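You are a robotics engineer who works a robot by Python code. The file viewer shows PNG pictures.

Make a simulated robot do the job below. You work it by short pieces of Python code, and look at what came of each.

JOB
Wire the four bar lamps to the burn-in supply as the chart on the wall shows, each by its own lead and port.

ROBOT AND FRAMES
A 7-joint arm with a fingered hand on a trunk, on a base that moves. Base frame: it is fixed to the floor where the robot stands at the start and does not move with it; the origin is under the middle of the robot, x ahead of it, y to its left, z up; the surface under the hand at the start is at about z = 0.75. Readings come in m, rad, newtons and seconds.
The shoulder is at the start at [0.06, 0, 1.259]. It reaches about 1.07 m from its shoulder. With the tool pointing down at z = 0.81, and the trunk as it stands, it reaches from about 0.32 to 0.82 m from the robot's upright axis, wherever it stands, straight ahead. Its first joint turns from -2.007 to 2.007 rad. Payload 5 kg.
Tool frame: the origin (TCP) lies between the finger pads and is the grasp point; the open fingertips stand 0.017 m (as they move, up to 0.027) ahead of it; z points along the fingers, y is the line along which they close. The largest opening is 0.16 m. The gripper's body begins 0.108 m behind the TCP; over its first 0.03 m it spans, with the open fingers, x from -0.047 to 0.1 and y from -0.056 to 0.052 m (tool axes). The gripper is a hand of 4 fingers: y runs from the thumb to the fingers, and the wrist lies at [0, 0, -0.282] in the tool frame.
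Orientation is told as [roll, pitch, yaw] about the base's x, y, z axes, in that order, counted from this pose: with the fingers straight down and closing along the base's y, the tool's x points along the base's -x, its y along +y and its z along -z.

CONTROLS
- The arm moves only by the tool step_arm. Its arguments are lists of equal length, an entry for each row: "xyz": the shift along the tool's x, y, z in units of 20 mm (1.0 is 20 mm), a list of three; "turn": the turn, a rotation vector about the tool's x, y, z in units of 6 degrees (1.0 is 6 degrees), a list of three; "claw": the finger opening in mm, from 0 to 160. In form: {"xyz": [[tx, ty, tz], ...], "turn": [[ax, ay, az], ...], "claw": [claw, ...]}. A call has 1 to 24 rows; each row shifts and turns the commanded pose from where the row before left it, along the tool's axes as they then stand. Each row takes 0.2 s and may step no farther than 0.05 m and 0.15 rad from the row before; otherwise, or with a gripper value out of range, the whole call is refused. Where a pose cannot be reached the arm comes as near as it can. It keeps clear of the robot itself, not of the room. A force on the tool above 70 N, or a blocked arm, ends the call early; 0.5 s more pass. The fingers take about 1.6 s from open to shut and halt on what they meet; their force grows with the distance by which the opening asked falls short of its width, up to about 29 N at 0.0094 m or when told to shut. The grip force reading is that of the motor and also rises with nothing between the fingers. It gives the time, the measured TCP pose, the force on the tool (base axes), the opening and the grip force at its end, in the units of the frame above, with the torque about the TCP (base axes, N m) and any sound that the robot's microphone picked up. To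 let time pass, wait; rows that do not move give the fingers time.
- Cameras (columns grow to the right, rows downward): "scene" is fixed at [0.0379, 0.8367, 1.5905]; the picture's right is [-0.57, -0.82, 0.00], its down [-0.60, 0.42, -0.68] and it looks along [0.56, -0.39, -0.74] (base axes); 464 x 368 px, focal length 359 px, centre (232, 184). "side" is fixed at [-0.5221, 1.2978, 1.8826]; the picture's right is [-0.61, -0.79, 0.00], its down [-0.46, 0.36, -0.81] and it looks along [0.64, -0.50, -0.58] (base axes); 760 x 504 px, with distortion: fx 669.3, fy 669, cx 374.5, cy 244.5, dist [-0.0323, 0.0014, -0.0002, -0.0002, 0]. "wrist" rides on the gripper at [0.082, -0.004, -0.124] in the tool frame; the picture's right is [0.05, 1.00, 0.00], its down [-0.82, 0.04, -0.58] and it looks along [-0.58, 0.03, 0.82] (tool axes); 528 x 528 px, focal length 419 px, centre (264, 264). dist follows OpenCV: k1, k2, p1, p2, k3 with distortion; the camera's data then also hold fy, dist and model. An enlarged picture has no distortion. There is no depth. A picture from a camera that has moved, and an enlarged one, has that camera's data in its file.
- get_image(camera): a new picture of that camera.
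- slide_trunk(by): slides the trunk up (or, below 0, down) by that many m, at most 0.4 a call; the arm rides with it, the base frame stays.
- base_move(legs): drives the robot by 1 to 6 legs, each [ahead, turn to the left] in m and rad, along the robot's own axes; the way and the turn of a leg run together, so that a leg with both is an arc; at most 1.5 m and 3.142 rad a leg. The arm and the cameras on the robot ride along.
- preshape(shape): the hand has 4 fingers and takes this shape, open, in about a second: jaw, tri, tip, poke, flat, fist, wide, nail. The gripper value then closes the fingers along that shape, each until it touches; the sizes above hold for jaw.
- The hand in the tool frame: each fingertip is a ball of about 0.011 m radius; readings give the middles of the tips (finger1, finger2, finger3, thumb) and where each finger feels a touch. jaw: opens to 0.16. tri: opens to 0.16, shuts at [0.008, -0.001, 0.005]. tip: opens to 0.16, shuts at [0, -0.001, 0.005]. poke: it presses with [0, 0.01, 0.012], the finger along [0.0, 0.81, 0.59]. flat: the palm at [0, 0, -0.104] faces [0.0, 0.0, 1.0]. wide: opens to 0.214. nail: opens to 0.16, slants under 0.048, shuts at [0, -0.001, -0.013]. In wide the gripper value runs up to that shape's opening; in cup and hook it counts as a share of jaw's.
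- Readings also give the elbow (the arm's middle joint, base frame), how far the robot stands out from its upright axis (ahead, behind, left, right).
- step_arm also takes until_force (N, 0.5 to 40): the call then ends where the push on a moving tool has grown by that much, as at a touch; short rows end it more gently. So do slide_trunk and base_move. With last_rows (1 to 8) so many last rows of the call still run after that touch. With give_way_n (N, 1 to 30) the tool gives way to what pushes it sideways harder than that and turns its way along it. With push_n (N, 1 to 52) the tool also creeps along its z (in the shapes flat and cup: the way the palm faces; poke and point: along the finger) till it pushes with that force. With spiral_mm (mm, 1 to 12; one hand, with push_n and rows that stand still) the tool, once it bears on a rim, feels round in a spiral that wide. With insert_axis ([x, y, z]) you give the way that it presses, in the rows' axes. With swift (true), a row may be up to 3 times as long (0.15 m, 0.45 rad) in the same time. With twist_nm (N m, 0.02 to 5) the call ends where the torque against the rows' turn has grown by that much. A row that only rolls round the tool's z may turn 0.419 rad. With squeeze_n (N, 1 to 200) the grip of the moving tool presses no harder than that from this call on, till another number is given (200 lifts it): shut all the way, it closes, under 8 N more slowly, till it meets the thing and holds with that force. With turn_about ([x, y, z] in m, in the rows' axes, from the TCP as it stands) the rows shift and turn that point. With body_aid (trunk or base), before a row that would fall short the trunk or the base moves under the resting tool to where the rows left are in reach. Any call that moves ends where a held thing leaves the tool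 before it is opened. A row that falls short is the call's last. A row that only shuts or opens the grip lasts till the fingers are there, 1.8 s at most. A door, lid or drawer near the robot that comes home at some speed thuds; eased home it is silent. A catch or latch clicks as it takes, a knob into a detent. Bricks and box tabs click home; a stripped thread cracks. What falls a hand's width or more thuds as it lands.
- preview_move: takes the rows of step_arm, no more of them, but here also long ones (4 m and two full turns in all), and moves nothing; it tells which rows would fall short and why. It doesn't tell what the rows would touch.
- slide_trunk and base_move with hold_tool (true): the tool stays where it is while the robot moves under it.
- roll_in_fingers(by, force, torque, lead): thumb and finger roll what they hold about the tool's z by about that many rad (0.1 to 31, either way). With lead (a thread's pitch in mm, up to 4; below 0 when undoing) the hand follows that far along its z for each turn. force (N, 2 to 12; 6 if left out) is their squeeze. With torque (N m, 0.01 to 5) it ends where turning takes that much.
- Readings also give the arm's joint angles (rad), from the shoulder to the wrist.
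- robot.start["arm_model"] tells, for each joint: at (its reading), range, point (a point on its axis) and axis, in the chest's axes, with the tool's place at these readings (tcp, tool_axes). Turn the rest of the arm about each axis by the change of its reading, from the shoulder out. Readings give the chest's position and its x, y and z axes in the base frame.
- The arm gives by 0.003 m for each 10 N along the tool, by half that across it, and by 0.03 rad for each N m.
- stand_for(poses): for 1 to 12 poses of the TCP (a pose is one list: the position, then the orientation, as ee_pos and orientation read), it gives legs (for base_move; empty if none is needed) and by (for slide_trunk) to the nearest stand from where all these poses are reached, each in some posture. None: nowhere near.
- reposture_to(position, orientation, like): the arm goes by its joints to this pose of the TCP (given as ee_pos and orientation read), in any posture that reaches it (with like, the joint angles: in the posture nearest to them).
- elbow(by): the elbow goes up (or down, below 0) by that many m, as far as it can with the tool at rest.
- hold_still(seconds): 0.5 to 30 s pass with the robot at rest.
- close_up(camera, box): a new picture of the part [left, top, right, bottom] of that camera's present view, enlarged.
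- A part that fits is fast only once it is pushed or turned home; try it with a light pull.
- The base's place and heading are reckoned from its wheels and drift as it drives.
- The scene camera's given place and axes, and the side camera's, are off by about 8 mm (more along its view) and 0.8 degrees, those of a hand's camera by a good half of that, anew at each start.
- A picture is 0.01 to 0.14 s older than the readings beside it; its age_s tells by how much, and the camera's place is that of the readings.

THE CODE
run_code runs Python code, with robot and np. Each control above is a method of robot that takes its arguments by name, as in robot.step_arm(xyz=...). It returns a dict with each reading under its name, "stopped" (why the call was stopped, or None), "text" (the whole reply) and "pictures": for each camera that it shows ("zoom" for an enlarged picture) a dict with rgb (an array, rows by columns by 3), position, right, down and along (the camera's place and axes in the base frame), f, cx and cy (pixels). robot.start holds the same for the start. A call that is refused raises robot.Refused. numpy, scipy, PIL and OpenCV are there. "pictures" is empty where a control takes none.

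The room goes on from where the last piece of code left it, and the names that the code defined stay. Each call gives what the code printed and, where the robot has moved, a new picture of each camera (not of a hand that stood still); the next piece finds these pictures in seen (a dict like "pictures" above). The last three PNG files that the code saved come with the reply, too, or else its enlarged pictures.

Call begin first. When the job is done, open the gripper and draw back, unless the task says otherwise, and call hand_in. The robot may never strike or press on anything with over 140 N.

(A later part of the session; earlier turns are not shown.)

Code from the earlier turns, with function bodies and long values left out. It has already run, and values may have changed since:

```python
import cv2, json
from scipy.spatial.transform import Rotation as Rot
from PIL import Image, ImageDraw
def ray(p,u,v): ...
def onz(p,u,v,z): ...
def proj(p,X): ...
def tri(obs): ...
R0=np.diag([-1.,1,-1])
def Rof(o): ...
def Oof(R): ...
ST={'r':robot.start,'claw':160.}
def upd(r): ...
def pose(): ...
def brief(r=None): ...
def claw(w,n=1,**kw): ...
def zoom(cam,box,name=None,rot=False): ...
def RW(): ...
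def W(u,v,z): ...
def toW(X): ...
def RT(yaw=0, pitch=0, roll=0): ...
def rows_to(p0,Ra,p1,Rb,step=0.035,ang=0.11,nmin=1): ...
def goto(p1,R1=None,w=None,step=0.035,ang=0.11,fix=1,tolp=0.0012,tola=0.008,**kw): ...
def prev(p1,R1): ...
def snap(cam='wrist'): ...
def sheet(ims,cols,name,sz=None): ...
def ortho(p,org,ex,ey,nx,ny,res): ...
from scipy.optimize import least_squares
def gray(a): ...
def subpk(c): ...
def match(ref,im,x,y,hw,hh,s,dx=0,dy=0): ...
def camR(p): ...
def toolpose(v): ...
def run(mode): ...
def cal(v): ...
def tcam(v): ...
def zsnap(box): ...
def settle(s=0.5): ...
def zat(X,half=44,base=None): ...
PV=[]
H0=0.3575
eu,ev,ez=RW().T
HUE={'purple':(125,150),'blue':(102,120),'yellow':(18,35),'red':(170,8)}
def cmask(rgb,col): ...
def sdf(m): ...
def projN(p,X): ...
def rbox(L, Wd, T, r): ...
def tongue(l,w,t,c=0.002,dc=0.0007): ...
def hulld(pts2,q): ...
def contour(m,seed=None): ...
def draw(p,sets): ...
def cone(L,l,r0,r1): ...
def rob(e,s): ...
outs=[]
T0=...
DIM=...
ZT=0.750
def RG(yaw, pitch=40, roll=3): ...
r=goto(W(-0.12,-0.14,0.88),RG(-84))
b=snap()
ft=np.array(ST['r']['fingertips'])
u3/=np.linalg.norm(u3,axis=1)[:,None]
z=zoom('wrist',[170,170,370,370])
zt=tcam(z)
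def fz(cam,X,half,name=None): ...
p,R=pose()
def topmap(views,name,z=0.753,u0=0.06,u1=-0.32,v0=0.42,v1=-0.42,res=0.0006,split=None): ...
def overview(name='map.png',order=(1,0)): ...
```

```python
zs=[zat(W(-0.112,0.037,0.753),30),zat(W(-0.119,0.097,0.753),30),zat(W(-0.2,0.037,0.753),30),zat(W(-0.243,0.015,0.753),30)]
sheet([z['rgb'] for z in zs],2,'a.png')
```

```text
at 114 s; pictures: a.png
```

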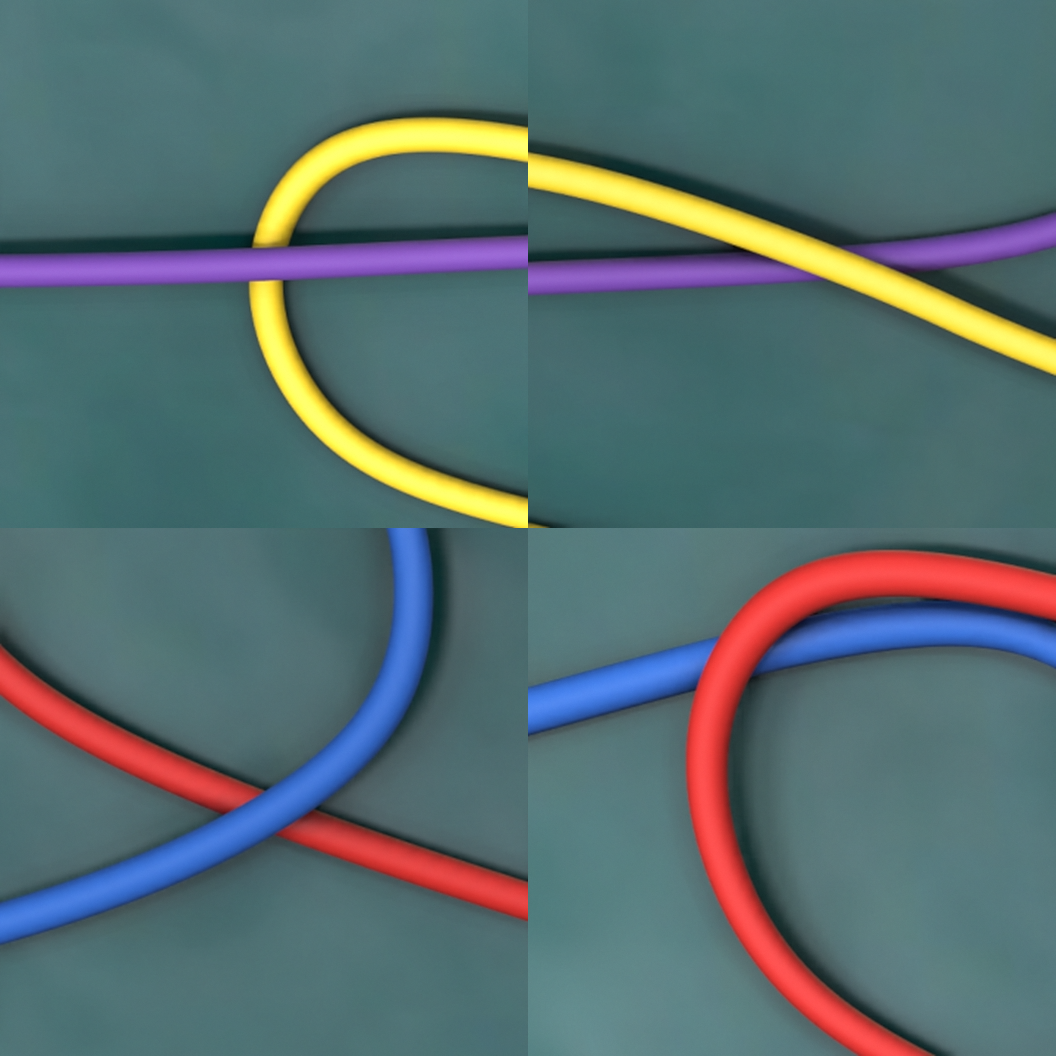

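```python
def cmask(rgb,col):
    h=cv2.cvtColor(cv2.GaussianBlur(rgb,(3,3),0.7),cv2.COLOR_RGB2HSV); a,b=HUE[col]
    hm=((h[...,0]>=a)&(h[...,0]<=b)) if a<b else ((h[...,0]>=a)|(h[...,0]<=b))
    smin={'purple':70,'blue':105,'yellow':100,'red':90}[col]
    return hm&(h[...,1]>smin)&(h[...,2]>42)
HUE={'purple':(118,150),'blue':(104,120),'yellow':(18,40),'red':(168,10)}
def parts(kind):
    d=DIM[kind]; return rbox(d['L'],d['W'],d['T'],d['r']),cone(d['L'],0.008,0.003,0.0023),tongue(d['tl'],d['tw'],d['tt'])
def Rz(a): return Rot.from_euler('z',a).as_matrix()
def fit_table(z,col,kind,uv,yaw,name=None,free=False):
    B,K,T=parts(kind); zc=ZT+DIM[kind]['T']/2
    p0=W(uv[0],uv[1],zc); y0=H0+np.radians(yaw)
    c=contour(cmask(z['rgb'],col),projN(z,p0+Rz(y0)@[-0.011,0,0]))
    sc=z['f']/np.linalg.norm(p0-z['position'])/1000 # px per mm
    def PR(x): return np.array([x[0],x[1],zc+x[3]]),Rot.from_euler('ZYX',[x[2],x[4],x[5]]).as_matrix()
    def f(x,fs):
        p,R=PR(x); e=np.minimum(hulld(projN(z,B@R.T+p),c),hulld(projN(z,K@R.T+p),c))/sc
        return np.r_[rob(e,fs)/fs,x[3]/(0.001 if free else 1e-5),x[4:6]/(0.1 if free else 1e-4)]
    best=None
    for dx in (-0.004,0,0.004):
        x0=np.r_[p0[:2]+dx*np.array([np.cos(y0),np.sin(y0)]),y0,0,0,0]
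        for fs in (2,0.7,0.25): s=least_squares(f,x0,args=(fs,),x_scale=[.001,.001,.03,.001,.03,.03]); x0=s.x
        if best is None or s.cost<best.cost: best=s
    p,R=PR(best.x); im=draw(z,[(B@R.T+p,(0,255,0)),(K@R.T+p,(0,255,0)),(T@R.T+p,(255,0,255))])
    if name: Image.fromarray(im).save(name)
    w=toW(p); yw=np.degrees(best.x[2]-H0); print(col,kind,'front at',w,'yaw %.1f'%yw,'tilt',np.degrees(best.x[4:6]),'inliers',int((abs(best.fun[:-3])<0.8).sum()),'/',len(c))
    return w,yw,im
def look_plug(col,kind,uv,yaw,name='a.png',free=False):
    settle(); b=cal(snap()); X=W(uv[0],uv[1],0.754)+Rz(H0+np.radians(yaw))@[-0.012,0,0]
    half=max(44,int(0.034*419/np.linalg.norm(X-b['position']))); z=zat(X,half,b)
    return fit_table(z,col,kind,uv,yaw,name,free)
PIN=np.array([0,0,0.005])
def Rgrasp(yaw,pitch,roll,kind):
    # turn a little so that the line between the two ball centres is square to the plug
    dy=np.degrees(0.002*np.sin(np.radians(pitch))/(DIM[kind]['W']+0.022))
    return RG(yaw+dy,pitch,roll)
def grasp_pose(w,yaw,kind,back,pitch,roll,h):
    R=Rgrasp(yaw,pitch,roll,kind); hw=DIM[kind]['W']/2
    c=W(w[0],w[1],ZT)+Rz(H0+np.radians(yaw))@[-back,0,0]
    p=c-R@PIN
    low=min((R@[0,hw+0.011,0.006])[2]-0.011,(R@[0,-hw-0.013,0.004])[2]-0.013)
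    p[2]=ZT-low+h
    return p,R
r=goto(W(-0.19,-0.12,0.95),RT(-40,10),w=36,fix=0,step=0.045,ang=0.14)
p,R=grasp_pose((-0.195,-0.241),-84,'A',0.018,10,0,0.06)
r=goto(p,R); brief(); print(r['joint angles'])
w,yw,_=look_plug('blue','A',(-0.195,-0.241),-84)
```

```text
t 118.7 stop None p [0.4879, 0.1914, 0.8266] o [0.006, -0.174, -1.103] F [-0.2, 0.5, 0.0] T [0.0, 0.01, 0.02] w 0.0363 gf 0.0
    joints allow a turn about the tool's z of : [4.887, -3.491]
[-0.082, 0.967, -0.494, 2.014, 0.923, 0.328, -1.401]
blue A front at [-0.1958 -0.2403  0.7543] yaw -82.6 tilt [-0.0002  0.    ] inliers 227 / 327
at 119 s; pictures: scene, wrist, side, a.png
```

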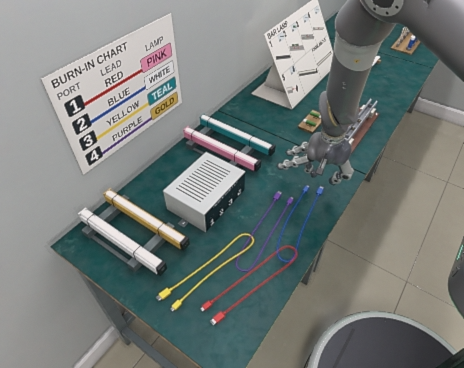

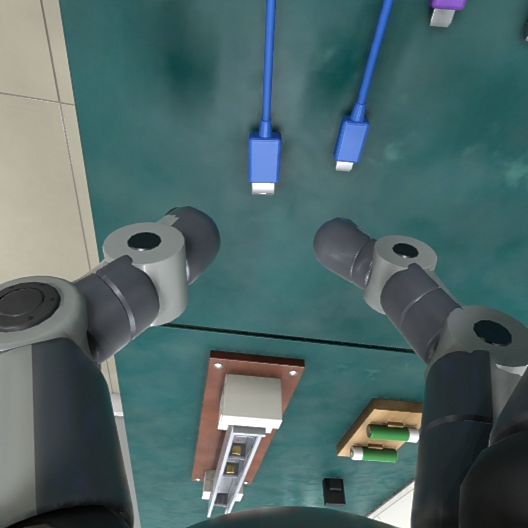

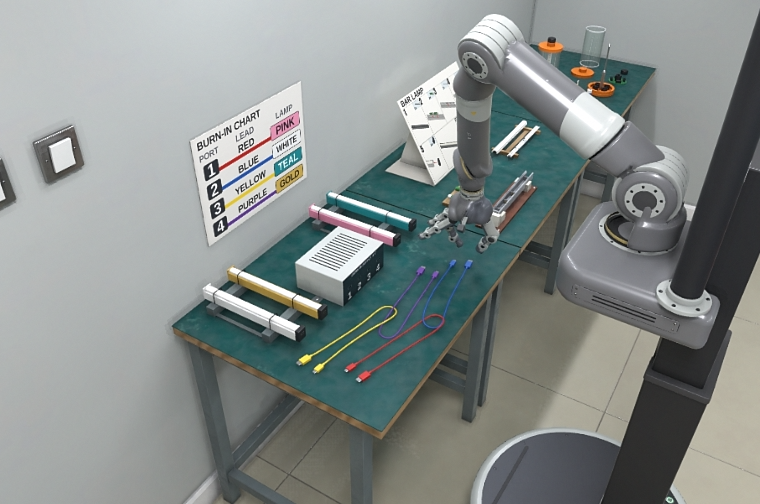

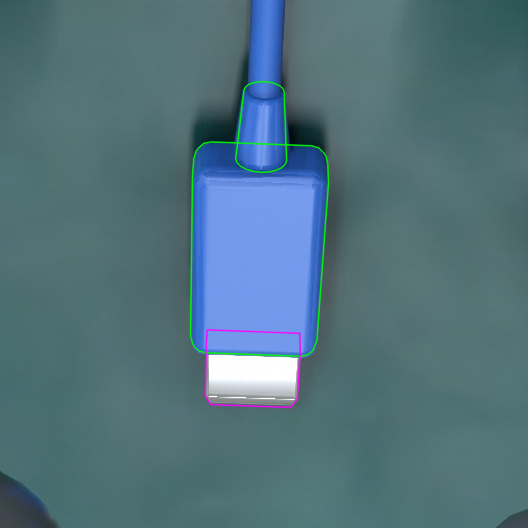

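```python
G=dict(w=w,yaw=yw,kind='A',back=0.018,pitch=40,roll=3)
p,R=grasp_pose(h=0.05,**G); r=goto(p,R,w=26,fix=0); brief(); print(r['joint angles'],r['elbow'])
p,R=grasp_pose(h=0.012,**G); r=goto(p,R,step=0.015); brief(); print(r['joint angles'],r['elbow'])
w2,yw2,_=look_plug('blue','A',w,yw)
def tips():
    p,R=pose(); return np.array([toW(p+R@np.array(t)) for t in ST['r']['fingertips']])
print(tips())
fz('side',W(*w),45,'b.png'); fz('scene',W(*w),45,'c.png')
```

```text
t 120.8 stop None p [0.4836, 0.195, 0.8183] o [0.064, -0.692, -1.089] F [1.0, -0.1, -0.6] T [-0.01, -0.02, -0.01] w 0.0254 gf 0.0
    joints allow a turn about the tool's z of : [4.189, -4.887]
[-0.394, 1.119, -0.463, 2.119, 1.319, -0.342, -1.126] [0.2895, 0.4764, 1.3969]
t 122.4 stop None p [0.484, 0.1953, 0.7818] o [0.07, -0.701, -1.09] F [0.2, -0.4, -0.1] T [-0.03, -0.02, -0.01] w 0.0254 gf 0.0
    joints allow a turn about the tool's z of : [4.189, -4.887]
[-0.361, 1.206, -0.417, 2.058, 1.299, -0.391, -1.049] [0.306, 0.4722, 1.3611]
blue A front at [-0.1954 -0.2417  0.7543] yaw -82.4 tilt [-0.0003 -0.    ] inliers 138 / 317
[[-0.0806 -0.1651  0.7798]
 [-0.1753 -0.2182  0.7782]
 [-0.0751 -0.2114  0.8195]
 [-0.2232 -0.2246  0.7776]]
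at 123 s; pictures: scene, wrist, side, a.png, b.png, c.png
```

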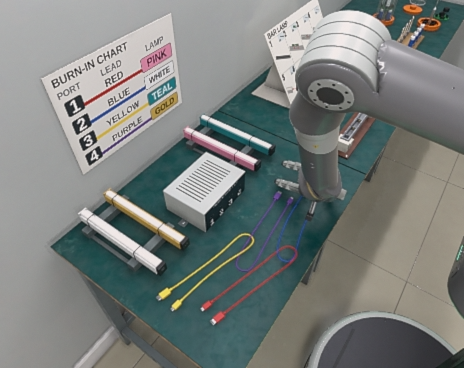

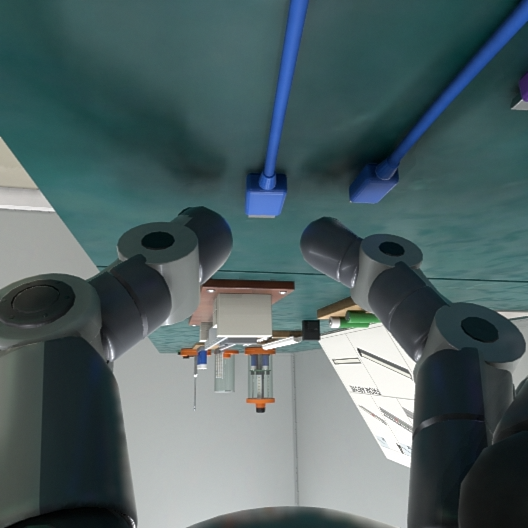

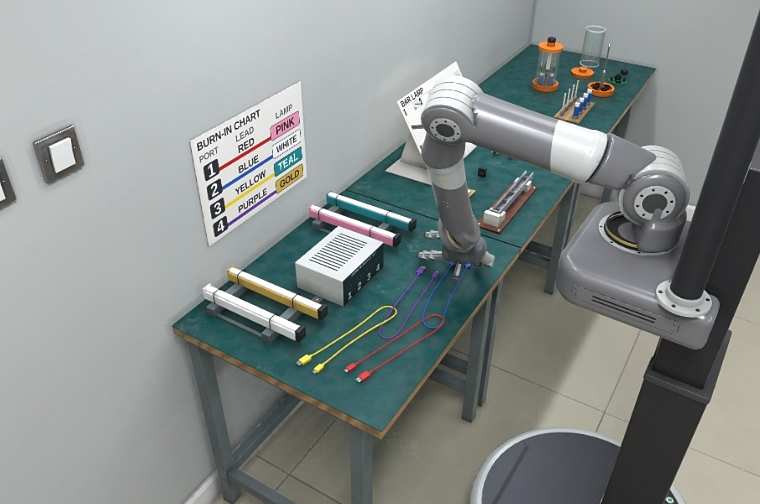

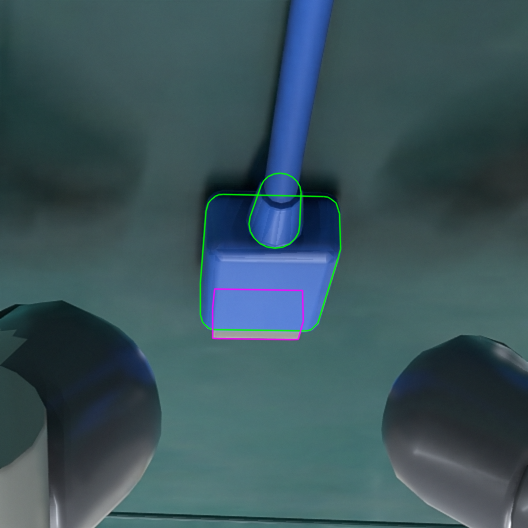

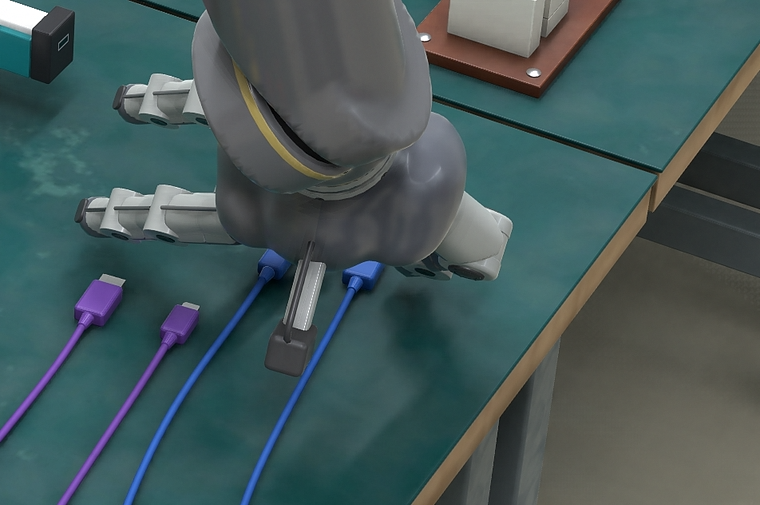

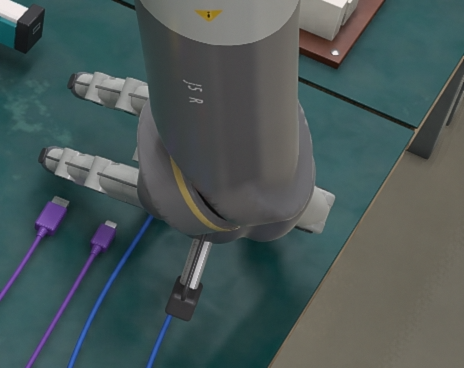

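```python
def shift(dW,step=0.002,w=None,tail=0,**kw):
    # relative move in work axes, from the commanded pose
    if w is not None: ST['claw']=float(w)
    p,R=pose(); d=R.T@(RW()@np.array(dW,float)); n=max(1,int(np.ceil(np.linalg.norm(d)/step-1e-6))); n=min(n,24-tail)
    xyz=[(d/n/0.02).tolist()]*n+[[0,0,0]]*tail
    return upd(robot.step_arm(xyz=xyz,turn=[[0,0,0]]*len(xyz),claw=[ST['claw']]*len(xyz),**kw))
r=shift([0,0,-0.009],0.003); brief()
r=shift([0,0,-0.009],0.001,until_force=2.0); brief(); print(tips())
r=settle(); print(r['text'])
z=zsnap([200,170,340,310]); Image.fromarray(z['rgb']).save('a.png')
```

```text
t 123.9 stop None p [0.4846, 0.1929, 0.7723] o [0.068, -0.701, -1.089] F [-0.8, 0.4, 0.7] T [0.0, -0.01, -0.01] w 0.0254 gf 0.0
    joints allow a turn about the tool's z of : [4.189, -4.887]
t 125.1 stop stopped in row 4: the force on the tool changed by as much as was asked; the commanded pose now lies on the row's line, as far along as the tool got p [0.4839, 0.1953, 0.7718] o [0.068, -0.701, -1.089] F [-0.7, 0.2, 0.3] T [-0.03, 0.03, 0.0] w 0.0254 gf 0.1
    touch : [None, None, None, [0.008, -0.0288, 0.0188]]
    joints allow a turn about the tool's z of : [4.189, -4.887]
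    stopped in row 4 : the force on the tool changed by as much as was asked; the commanded pose now lies on the row's line, as far along as the tool got
[[-0.0806 -0.165   0.7696]
 [-0.1754 -0.2181  0.7681]
 [-0.0751 -0.2113  0.8093]
 [-0.2233 -0.2244  0.7677]]
time: 125.6
ee_pos: [0.4839, 0.1953, 0.7718]
orientation: [0.068, -0.701, -1.089]
contact_force: [0.3, -0.2, 0.3]
mean force: [-0.08, 0.17, 0.66]
ft_torque: [-0.04, 0.0, -0.05]
grip_width: 0.0253
gripper_force: 0.0
shape: tip
fingertips: [[0.0305, 0.125, -0.0144], [0.0002, 0.0228, 0.0062], [-0.0307, 0.1248, -0.0147], [0.0002, -0.0255, 0.0035]]
touch: [-, -, -, [0.0081, -0.0299, 0.0191]]
joint angles: [-0.356, 1.23, -0.41, 2.04, 1.293, -0.394, -1.033]
elbow: [0.3059, 0.4751, 1.3526]
trunk travel left (down, up): [-0.866, 0.124]
robot x, y, heading: [-0.0498, 0.2282, 0.332]
stands out: [0.635, 0.302, 0.345, 0.345]
chest position: [-0.0505, 0.2276, 1.2573]
chest axes: [[0.9458, 0.3247, -0.0001], [-0.3247, 0.9458, -0.0001], [0.0, 0.0001, 1.0]]
at 126 s; pictures: scene, wrist, side, a.png
```

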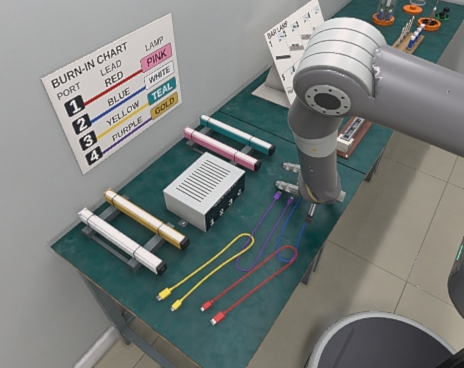

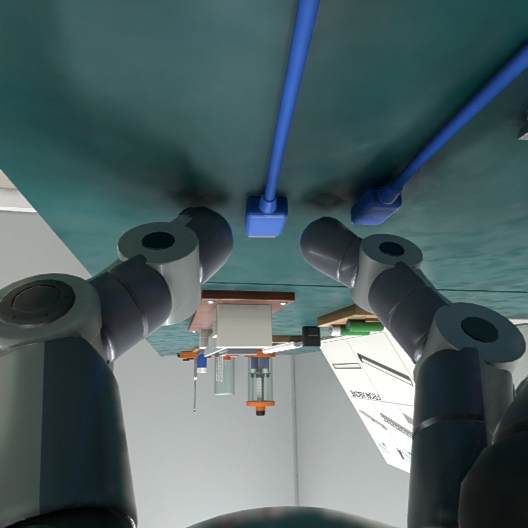

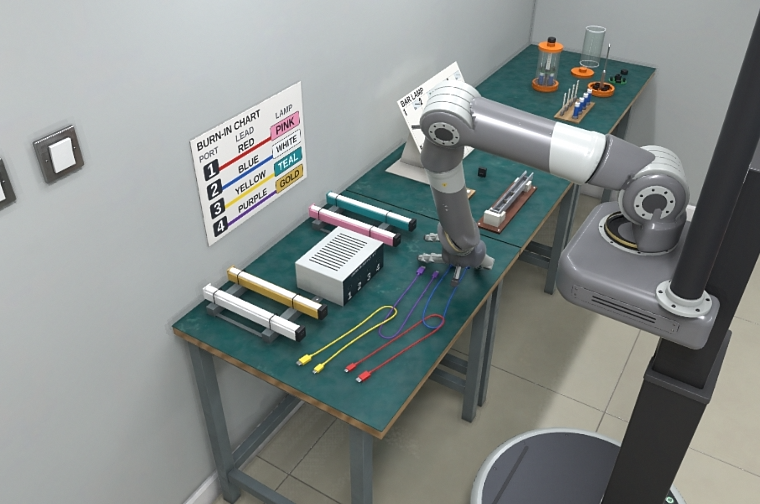

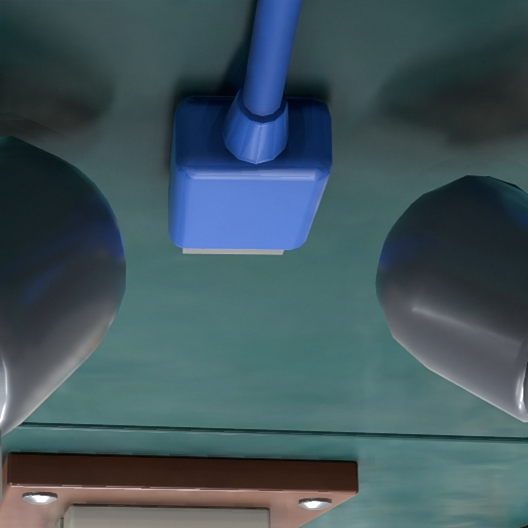

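```python
r=shift([0,0,-0.001],0.001,tail=2); brief()
r=claw(0,3,squeeze_n=6); brief(); print(tips())
z1=zsnap([200,170,340,310])
r=shift([0,0,0.008],0.002,tail=2); brief(); print(tips())
z2=zsnap([200,170,340,310]); sheet([z1['rgb'],z2['rgb']],2,'a.png')
```

```text
t 126.3 stop None p [0.4834, 0.1948, 0.7715] o [0.068, -0.701, -1.091] F [0.6, -0.1, 2.4] T [-0.04, 0.05, 0.0] w 0.0254 gf 0.0
    mean force : [-0.15, 0.57, 2.35]
    touch : [None, None, None, [0.0075, -0.0278, 0.0193]]
    joints allow a turn about the tool's z of : [4.189, -4.887]
t 128.2 stop None p [0.4833, 0.1935, 0.7706] o [0.069, -0.7, -1.092] F [-0.5, -0.9, 4.9] T [0.0, -0.03, 0.02] w 0.0051 gf 4.4
    mean force : [-0.67, -0.5, 3.58]
    touch : [None, [0.005, 0.0061, 0.013], None, [0.0055, -0.0101, 0.0118]]
    joints allow a turn about the tool's z of : [4.189, -4.887]
[[-0.0948 -0.1767  0.7593]
 [-0.19   -0.2207  0.7677]
 [-0.0899 -0.2217  0.7988]
 [-0.2148 -0.2248  0.7667]]
t 129.6 stop stopped in row 5: the held thing left the tool; the commanded pose is now the measured one p [0.4831, 0.1943, 0.7761] o [0.07, -0.7, -1.091] F [0.1, 0.5, -0.4] T [0.01, 0.02, 0.01] w 0.0009 gf 3.6
    joints allow a turn about the tool's z of : [4.189, -4.887]
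    stopped in row 5 : the held thing left the tool; the commanded pose is now the measured one
[[-0.0987 -0.1775  0.7641]
 [-0.1923 -0.2214  0.7729]
 [-0.0914 -0.2232  0.8017]
 [-0.2119 -0.2233  0.772 ]]
at 130 s; pictures: scene, wrist, side, a.png
```

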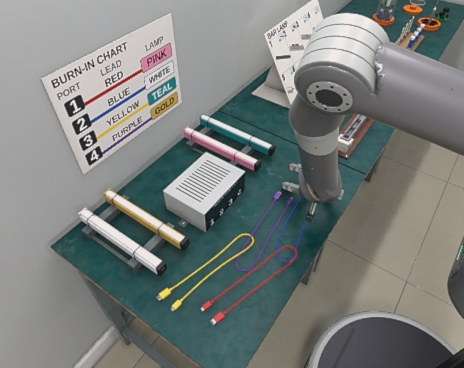

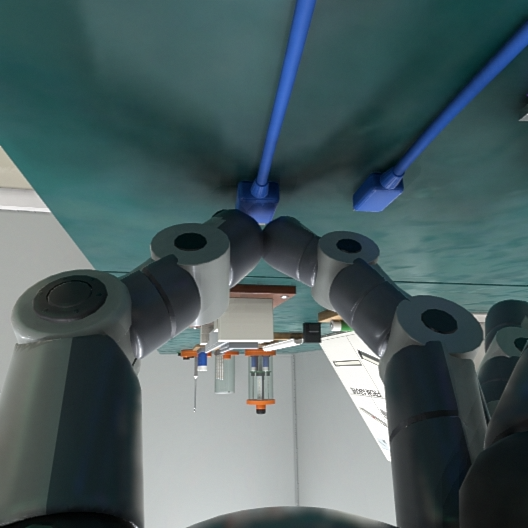

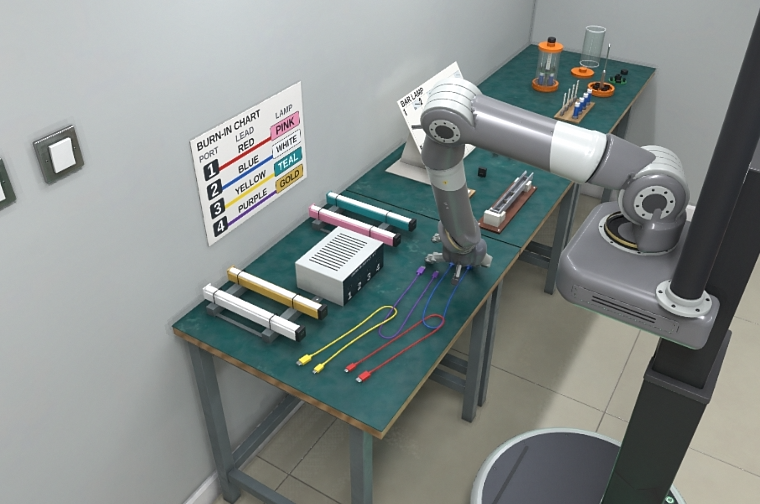

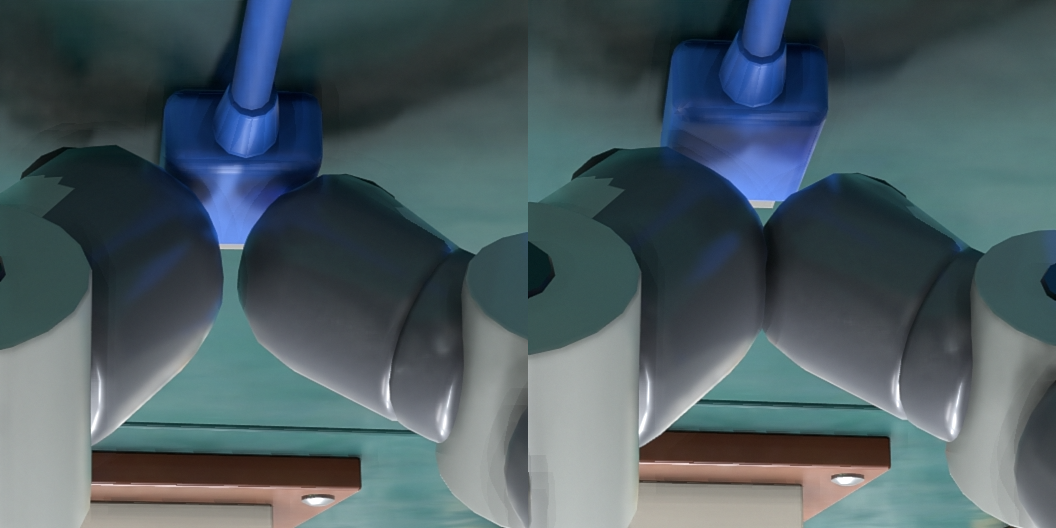

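```python
print(ST['r']['fingertips'])
r=claw(26,2); print(r['fingertips'])
p,R=pose(); goto(p+[0,0,0.07],R,fix=0)
r=goto(W(-0.19,-0.2,0.88),RT(-82.5,0),fix=0); brief()
for sh in ['tip','nail','tri']:
    upd(robot.preshape(shape=sh))
    for wv,sq in [(20,200),(0,5),(0,12),(0,200),(20,200)]:
        r=claw(wv,4,squeeze_n=sq); print(sh,wv,sq,r['grip_width'],r['gripper_force'],r['fingertips'],r.get('touch'))
        if sh=='nail' and wv==0 and sq==200: z1=zsnap([200,170,340,310])
for sh in ['poke','fist']:
    r=upd(robot.preshape(shape=sh)); print(sh,r['fingertips'])
    if sh=='poke':
        for wv in (160,80,0):
            r=claw(wv,4); print(sh,wv,r['grip_width'],r['fingertips'])
        z2=snap()
upd(robot.preshape(shape='nail')); claw(26,2)
sheet([z1['rgb'],z2['rgb']],2,'a.png')
```

```text
[[0.0296, 0.1058, -0.0019], [-0.0007, 0.0068, 0.0052], [-0.03, 0.1074, -0.0007], [0.0003, -0.0129, 0.0042]]
[[0.0298, 0.1253, -0.0151], [0.0001, 0.0237, 0.0065], [-0.0305, 0.1248, -0.0157], [0.0003, -0.0246, 0.0035]]
t 133.7 stop None p [0.4838, 0.2122, 0.8781] o [-0.004, -0.002, -1.081] F [0.8, 0.4, 0.2] T [0.0, -0.01, -0.01] w 0.0257 gf 0.1
    joints allow a turn about the tool's z of : [5.061, -2.967]
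tip 20 200 0.0207 0.0 [[0.0309, 0.123, -0.0136], [-0.0001, 0.0212, 0.0058], [-0.0303, 0.1232, -0.0127], [0.0001, -0.0226, 0.004]] None
tip 0 5 0.0002 4.8 [[0.0296, 0.1039, 0.0005], [-0.0003, 0.0092, 0.0058], [-0.03, 0.1093, -0.0018], [0.0002, -0.0098, 0.0048]] None
tip 0 12 0.0002 12.0 [[0.0304, 0.0947, 0.0046], [-0.0001, 0.0081, 0.0056], [-0.0302, 0.1059, -0.0009], [0.0, -0.0095, 0.0037]] None
tip 0 200 0.0002 28.9 [[0.0304, 0.0947, 0.0046], [-0.0001, 0.0081, 0.0056], [-0.0304, 0.0949, 0.0031], [-0.0001, -0.0076, 0.0023]] None
tip 20 200 0.0189 0.0 [[0.0303, 0.1233, -0.013], [0.0001, 0.02, 0.0057], [-0.0307, 0.1238, -0.0128], [0.0001, -0.0217, 0.0044]] None
nail 20 200 0.0188 0.0 [[0.0298, 0.1251, -0.0141], [-0.0003, 0.0201, -0.011], [-0.0307, 0.1231, -0.0141], [-0.0002, -0.0235, -0.0128]] None
nail 0 5 0.0 5.3 [[0.0297, 0.1119, -0.0044], [0.0004, 0.0066, -0.0115], [-0.0297, 0.1087, -0.0021], [0.0005, -0.0117, -0.0141]] None
nail 0 12 0.0 12.3 [[0.0301, 0.0948, 0.004], [0.0004, 0.0065, -0.0115], [-0.0296, 0.1029, 0.0019], [-0.0003, -0.011, -0.0147]] None
nail 0 200 0.0 29.0 [[0.0301, 0.0948, 0.004], [0.0006, 0.0059, -0.0129], [-0.0296, 0.1029, 0.0019], [-0.0001, -0.0112, -0.0146]] None
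nail 20 200 0.0199 0.1 [[0.0304, 0.1211, -0.0116], [0.0007, 0.0213, -0.0121], [-0.0301, 0.1233, -0.0151], [0.0003, -0.0228, -0.0138]] None
tri 20 200 0.0206 0.1 [[0.0297, 0.0209, 0.0061], [0.0006, 0.0199, 0.0065], [-0.0299, 0.1248, -0.0157], [0.0002, -0.0216, 0.0043]] None
tri 0 5 0.0002 5.3 [[0.03, 0.0031, 0.0052], [-0.0006, 0.0096, 0.006], [-0.0301, 0.107, -0.0022], [-0.0001, -0.0102, 0.0023]] None
tri 0 12 0.0002 12.1 [[0.0308, -0.0026, 0.0026], [-0.0006, 0.0096, 0.006], [-0.0304, 0.0942, 0.0041], [0.001, -0.0072, 0.0034]] None
tri 0 200 0.0002 28.9 [[0.0296, -0.0092, -0.001], [0.0002, 0.0107, 0.0075], [-0.0298, 0.0986, 0.0011], [0.0, -0.0047, 0.002]] None
tri 20 200 0.0202 0.0 [[0.0302, 0.0199, 0.0051], [-0.0001, 0.0201, 0.0061], [-0.031, 0.1253, -0.0156], [0.0006, -0.0216, 0.0037]] None
poke [[0.0295, 0.0117, -0.0366], [0.0001, 0.0142, -0.0385], [-0.0296, 0.0113, -0.0351], [0.0003, 0.0062, 0.0034]]
poke 160 0.0 [[0.0294, 0.0151, -0.0399], [-0.0002, 0.014, -0.0389], [-0.0295, 0.0134, -0.0387], [0.0005, -0.0002, 0.0046]]
poke 80 0.0 [[0.0294, 0.0151, -0.0399], [-0.0002, 0.014, -0.0389], [-0.0295, 0.0134, -0.0387], [0.0005, -0.0002, 0.0046]]
poke 0 0.0 [[0.0294, 0.0151, -0.0399], [-0.0002, 0.014, -0.0389], [-0.0295, 0.0134, -0.0387], [0.0005, -0.0002, 0.0046]]
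fist [[0.0302, -0.0484, -0.1146], [0.0001, 0.0036, 0.0112], [-0.03, -0.0506, -0.1187], [0.0005, -0.0094, 0.0024]]
at 180 s; pictures: scene, wrist, side, a.png
```

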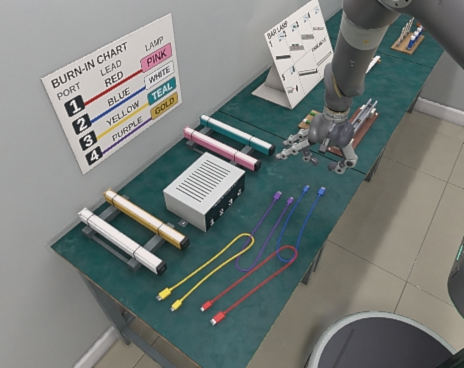

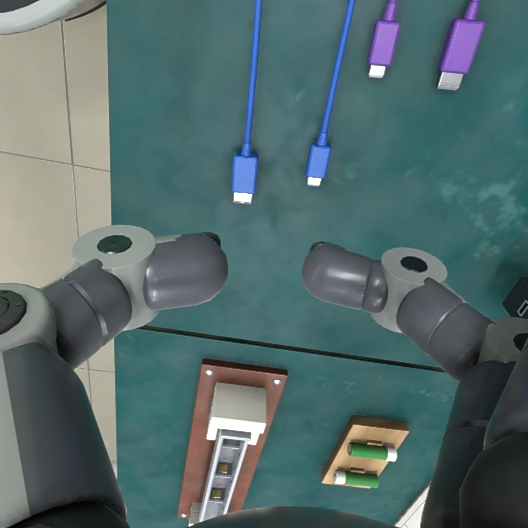

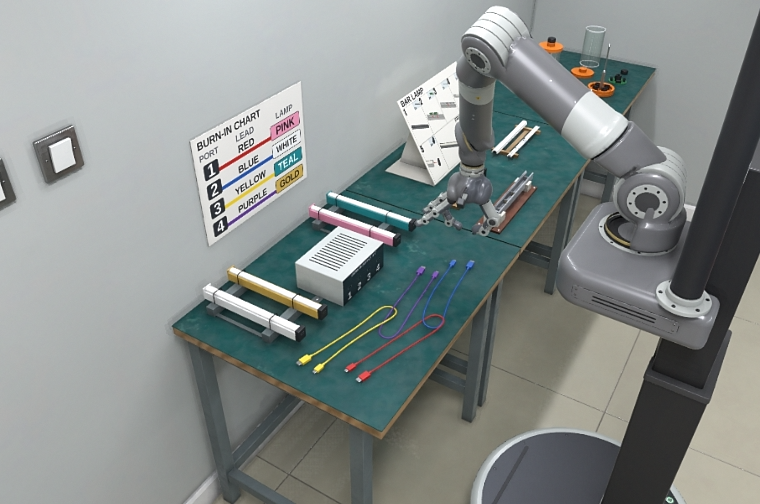

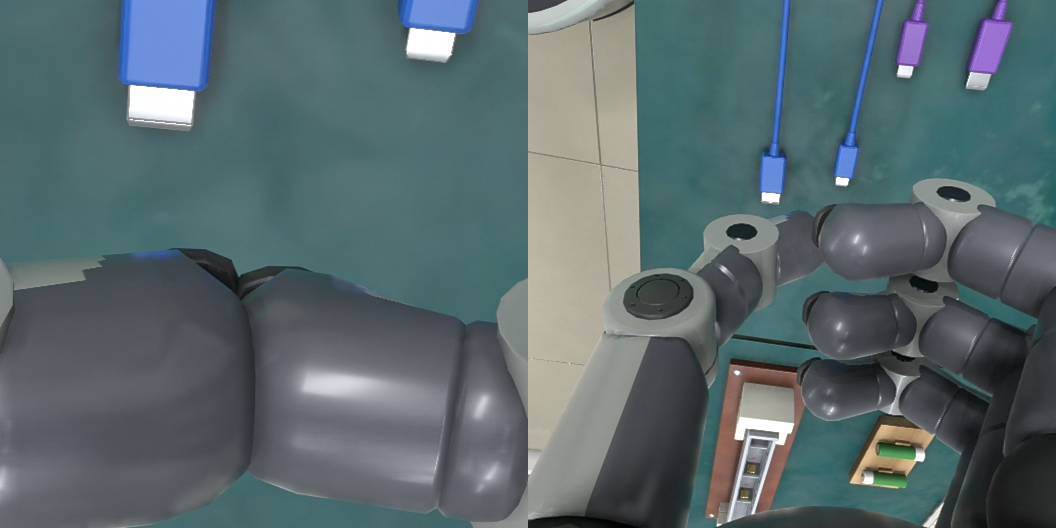

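```python
w,yw,_=look_plug('blue','A',(-0.198,-0.241),-83)
def nail_pose(w,yaw,back,h,rev=False,pitch=0,roll=0):
    R=RG(yaw+(180 if rev else 0),pitch,roll)
    c=W(w[0],w[1],ZT)+Rz(H0+np.radians(yaw))@[-back,0,0]
    p=c-R@np.array([0,-0.0005,0.0]); p[2]=ZT+h
    return p,R
p,R=nail_pose(w,yw,0.018,0.016); r=goto(p,R,w=26,step=0.02); brief()
z1=zsnap([200,150,340,290])
r=shift([0,0,-0.02],0.001,until_force=2.5); brief(); print(tips()); r=settle(); brief(); print(r['fingertips'])
z2=zsnap([200,170,340,310]); sheet([z1['rgb'],z2['rgb']],2,'b.png')
```

```text
blue A front at [-0.2015 -0.2404  0.7543] yaw -85.0 tilt [-0.0001 -0.    ] inliers 240 / 326
t 183.2 stop None p [0.4817, 0.1895, 0.7682] o [0.001, 0.001, -1.126] F [0.5, 0.4, -0.1] T [0.0, 0.0, 0.01] w 0.0269 gf 0.1
    joints allow a turn about the tool's z of : [4.887, -3.142]
t 187.6 stop stopped in row 20: the force on the tool changed by as much as was asked; the commanded pose now lies on the row's line, as far along as the tool got p [0.4793, 0.1905, 0.7499] o [0.001, 0.001, -1.126] F [0.2, 0.7, 1.2] T [0.03, -0.03, -0.04] w 0.0261 gf 0.0
    touch : [None, [0.0001, 0.0418, -0.0067], None, None]
    joints allow a turn about the tool's z of : [4.887, -3.142]
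    stopped in row 20 : the force on the tool changed by as much as was asked; the commanded pose now lies on the row's line, as far along as the tool got
[[-0.0888 -0.1803  0.7597]
 [-0.1821 -0.219   0.7618]
 [-0.0778 -0.2396  0.7648]
 [-0.2307 -0.2234  0.7642]]
t 188.1 stop None p [0.4794, 0.1929, 0.751] o [0.001, 0.001, -1.126] F [-1.6, -0.8, 0.3] T [0.02, -0.03, 0.01] w 0.0261 gf 0.1
    mean force : [-0.46, -0.14, 1.2]
    touch : [None, [-0.0001, 0.0413, -0.0073], None, None]
[[0.0304, 0.119, -0.0097], [0.0, 0.0227, -0.0119], [-0.0296, 0.1248, -0.0148], [-0.0001, -0.0261, -0.0143]]
at 188 s; pictures: scene, wrist, side, a.png, b.png
```

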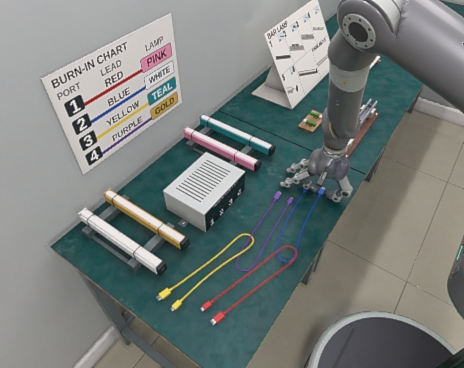

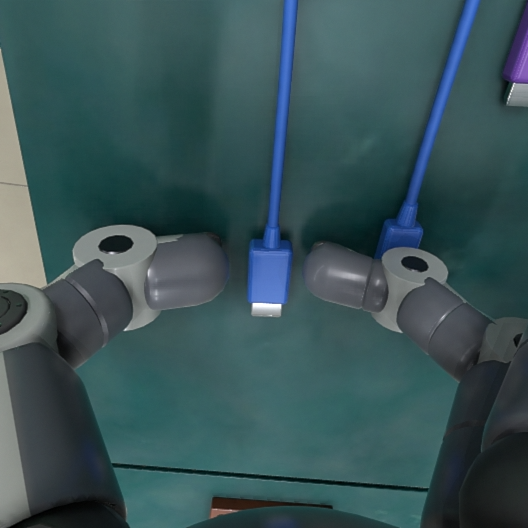

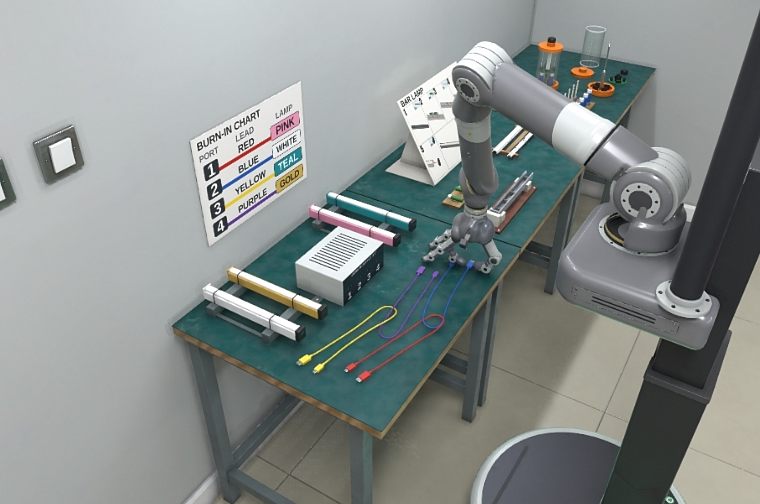

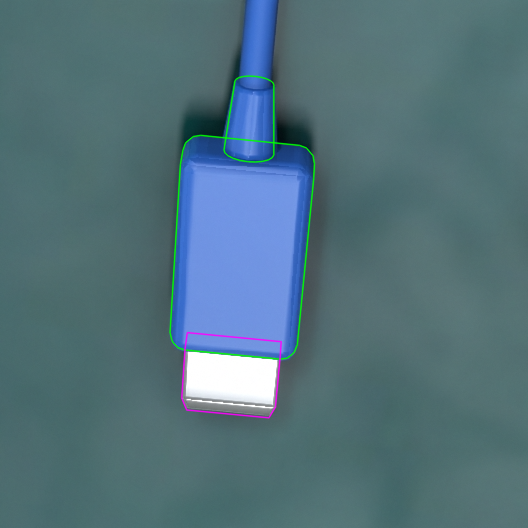

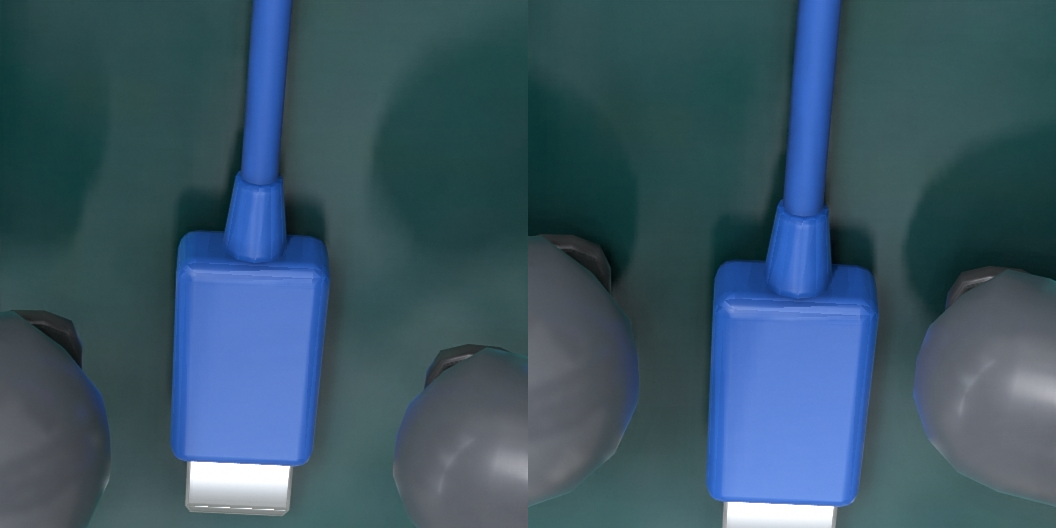

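```python
r=shift([0.001,0,0],0.001)
r=claw(26,4,push_n=3); brief()
r=claw(0,4,push_n=3,squeeze_n=5); brief(); print(r['fingertips'])
z1=zsnap([200,190,340,330])
r=shift([0,0,0.024],0.004,tail=2); brief(); print(r['fingertips'])
z2=zsnap([200,190,340,330]); sheet([z1['rgb'],z2['rgb']],2,'a.png')
p,R=pose(); fz('side',p,32,'b.png'); fz('scene',p,32,'c.png')
```

```text
t 189.7 stop None p [0.4806, 0.1905, 0.7507] o [0.005, 0.0, -1.126] F [-0.6, -1.3, 3.6] T [0.09, -0.14, 0.01] w 0.0265 gf 0.2
    mean force : [-1.53, -0.13, 2.06]
    touch : [None, [-0.0009, 0.0406, -0.0075], None, None]
    joints allow a turn about the tool's z of : [4.887, -3.142]
t 191.8 stop None p [0.484, 0.1928, 0.7523] o [0.016, 0.0, -1.125] F [2.0, 0.8, 5.8] T [0.21, -0.46, 0.01] w 0.0099 gf 4.9
    mean force : [1.46, 0.5, 4.28]
    touch : [[0.0291, 0.1125, 0.0043], [-0.0001, 0.0056, -0.006], [-0.0307, 0.1106, 0.0042], [0.0003, -0.01, -0.0055]]
    joints allow a turn about the tool's z of : [4.887, -3.142]
[[0.0297, 0.1118, -0.0047], [0.0, 0.0141, -0.0121], [-0.0302, 0.1112, -0.0043], [0.0008, -0.0191, -0.0146]]
t 193.6 stop None p [0.4817, 0.1919, 0.775] o [0.0, -0.001, -1.125] F [0.4, 0.5, -0.4] T [-0.01, -0.02, 0.02] w 0.0096 gf 4.4
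    mean force : [-0.15, 0.3, 0.13]
    touch : [None, [-0.0004, 0.0051, -0.0052], None, [0.0002, -0.0097, -0.0028]]
    joints allow a turn about the tool's z of : [4.887, -3.142]
[[0.0299, 0.1078, -0.0023], [0.0, 0.0141, -0.0121], [-0.0305, 0.1006, 0.0008], [-0.0002, -0.0194, -0.0147]]
at 194 s; pictures: scene, wrist, side, a.png, b.png, c.png
```

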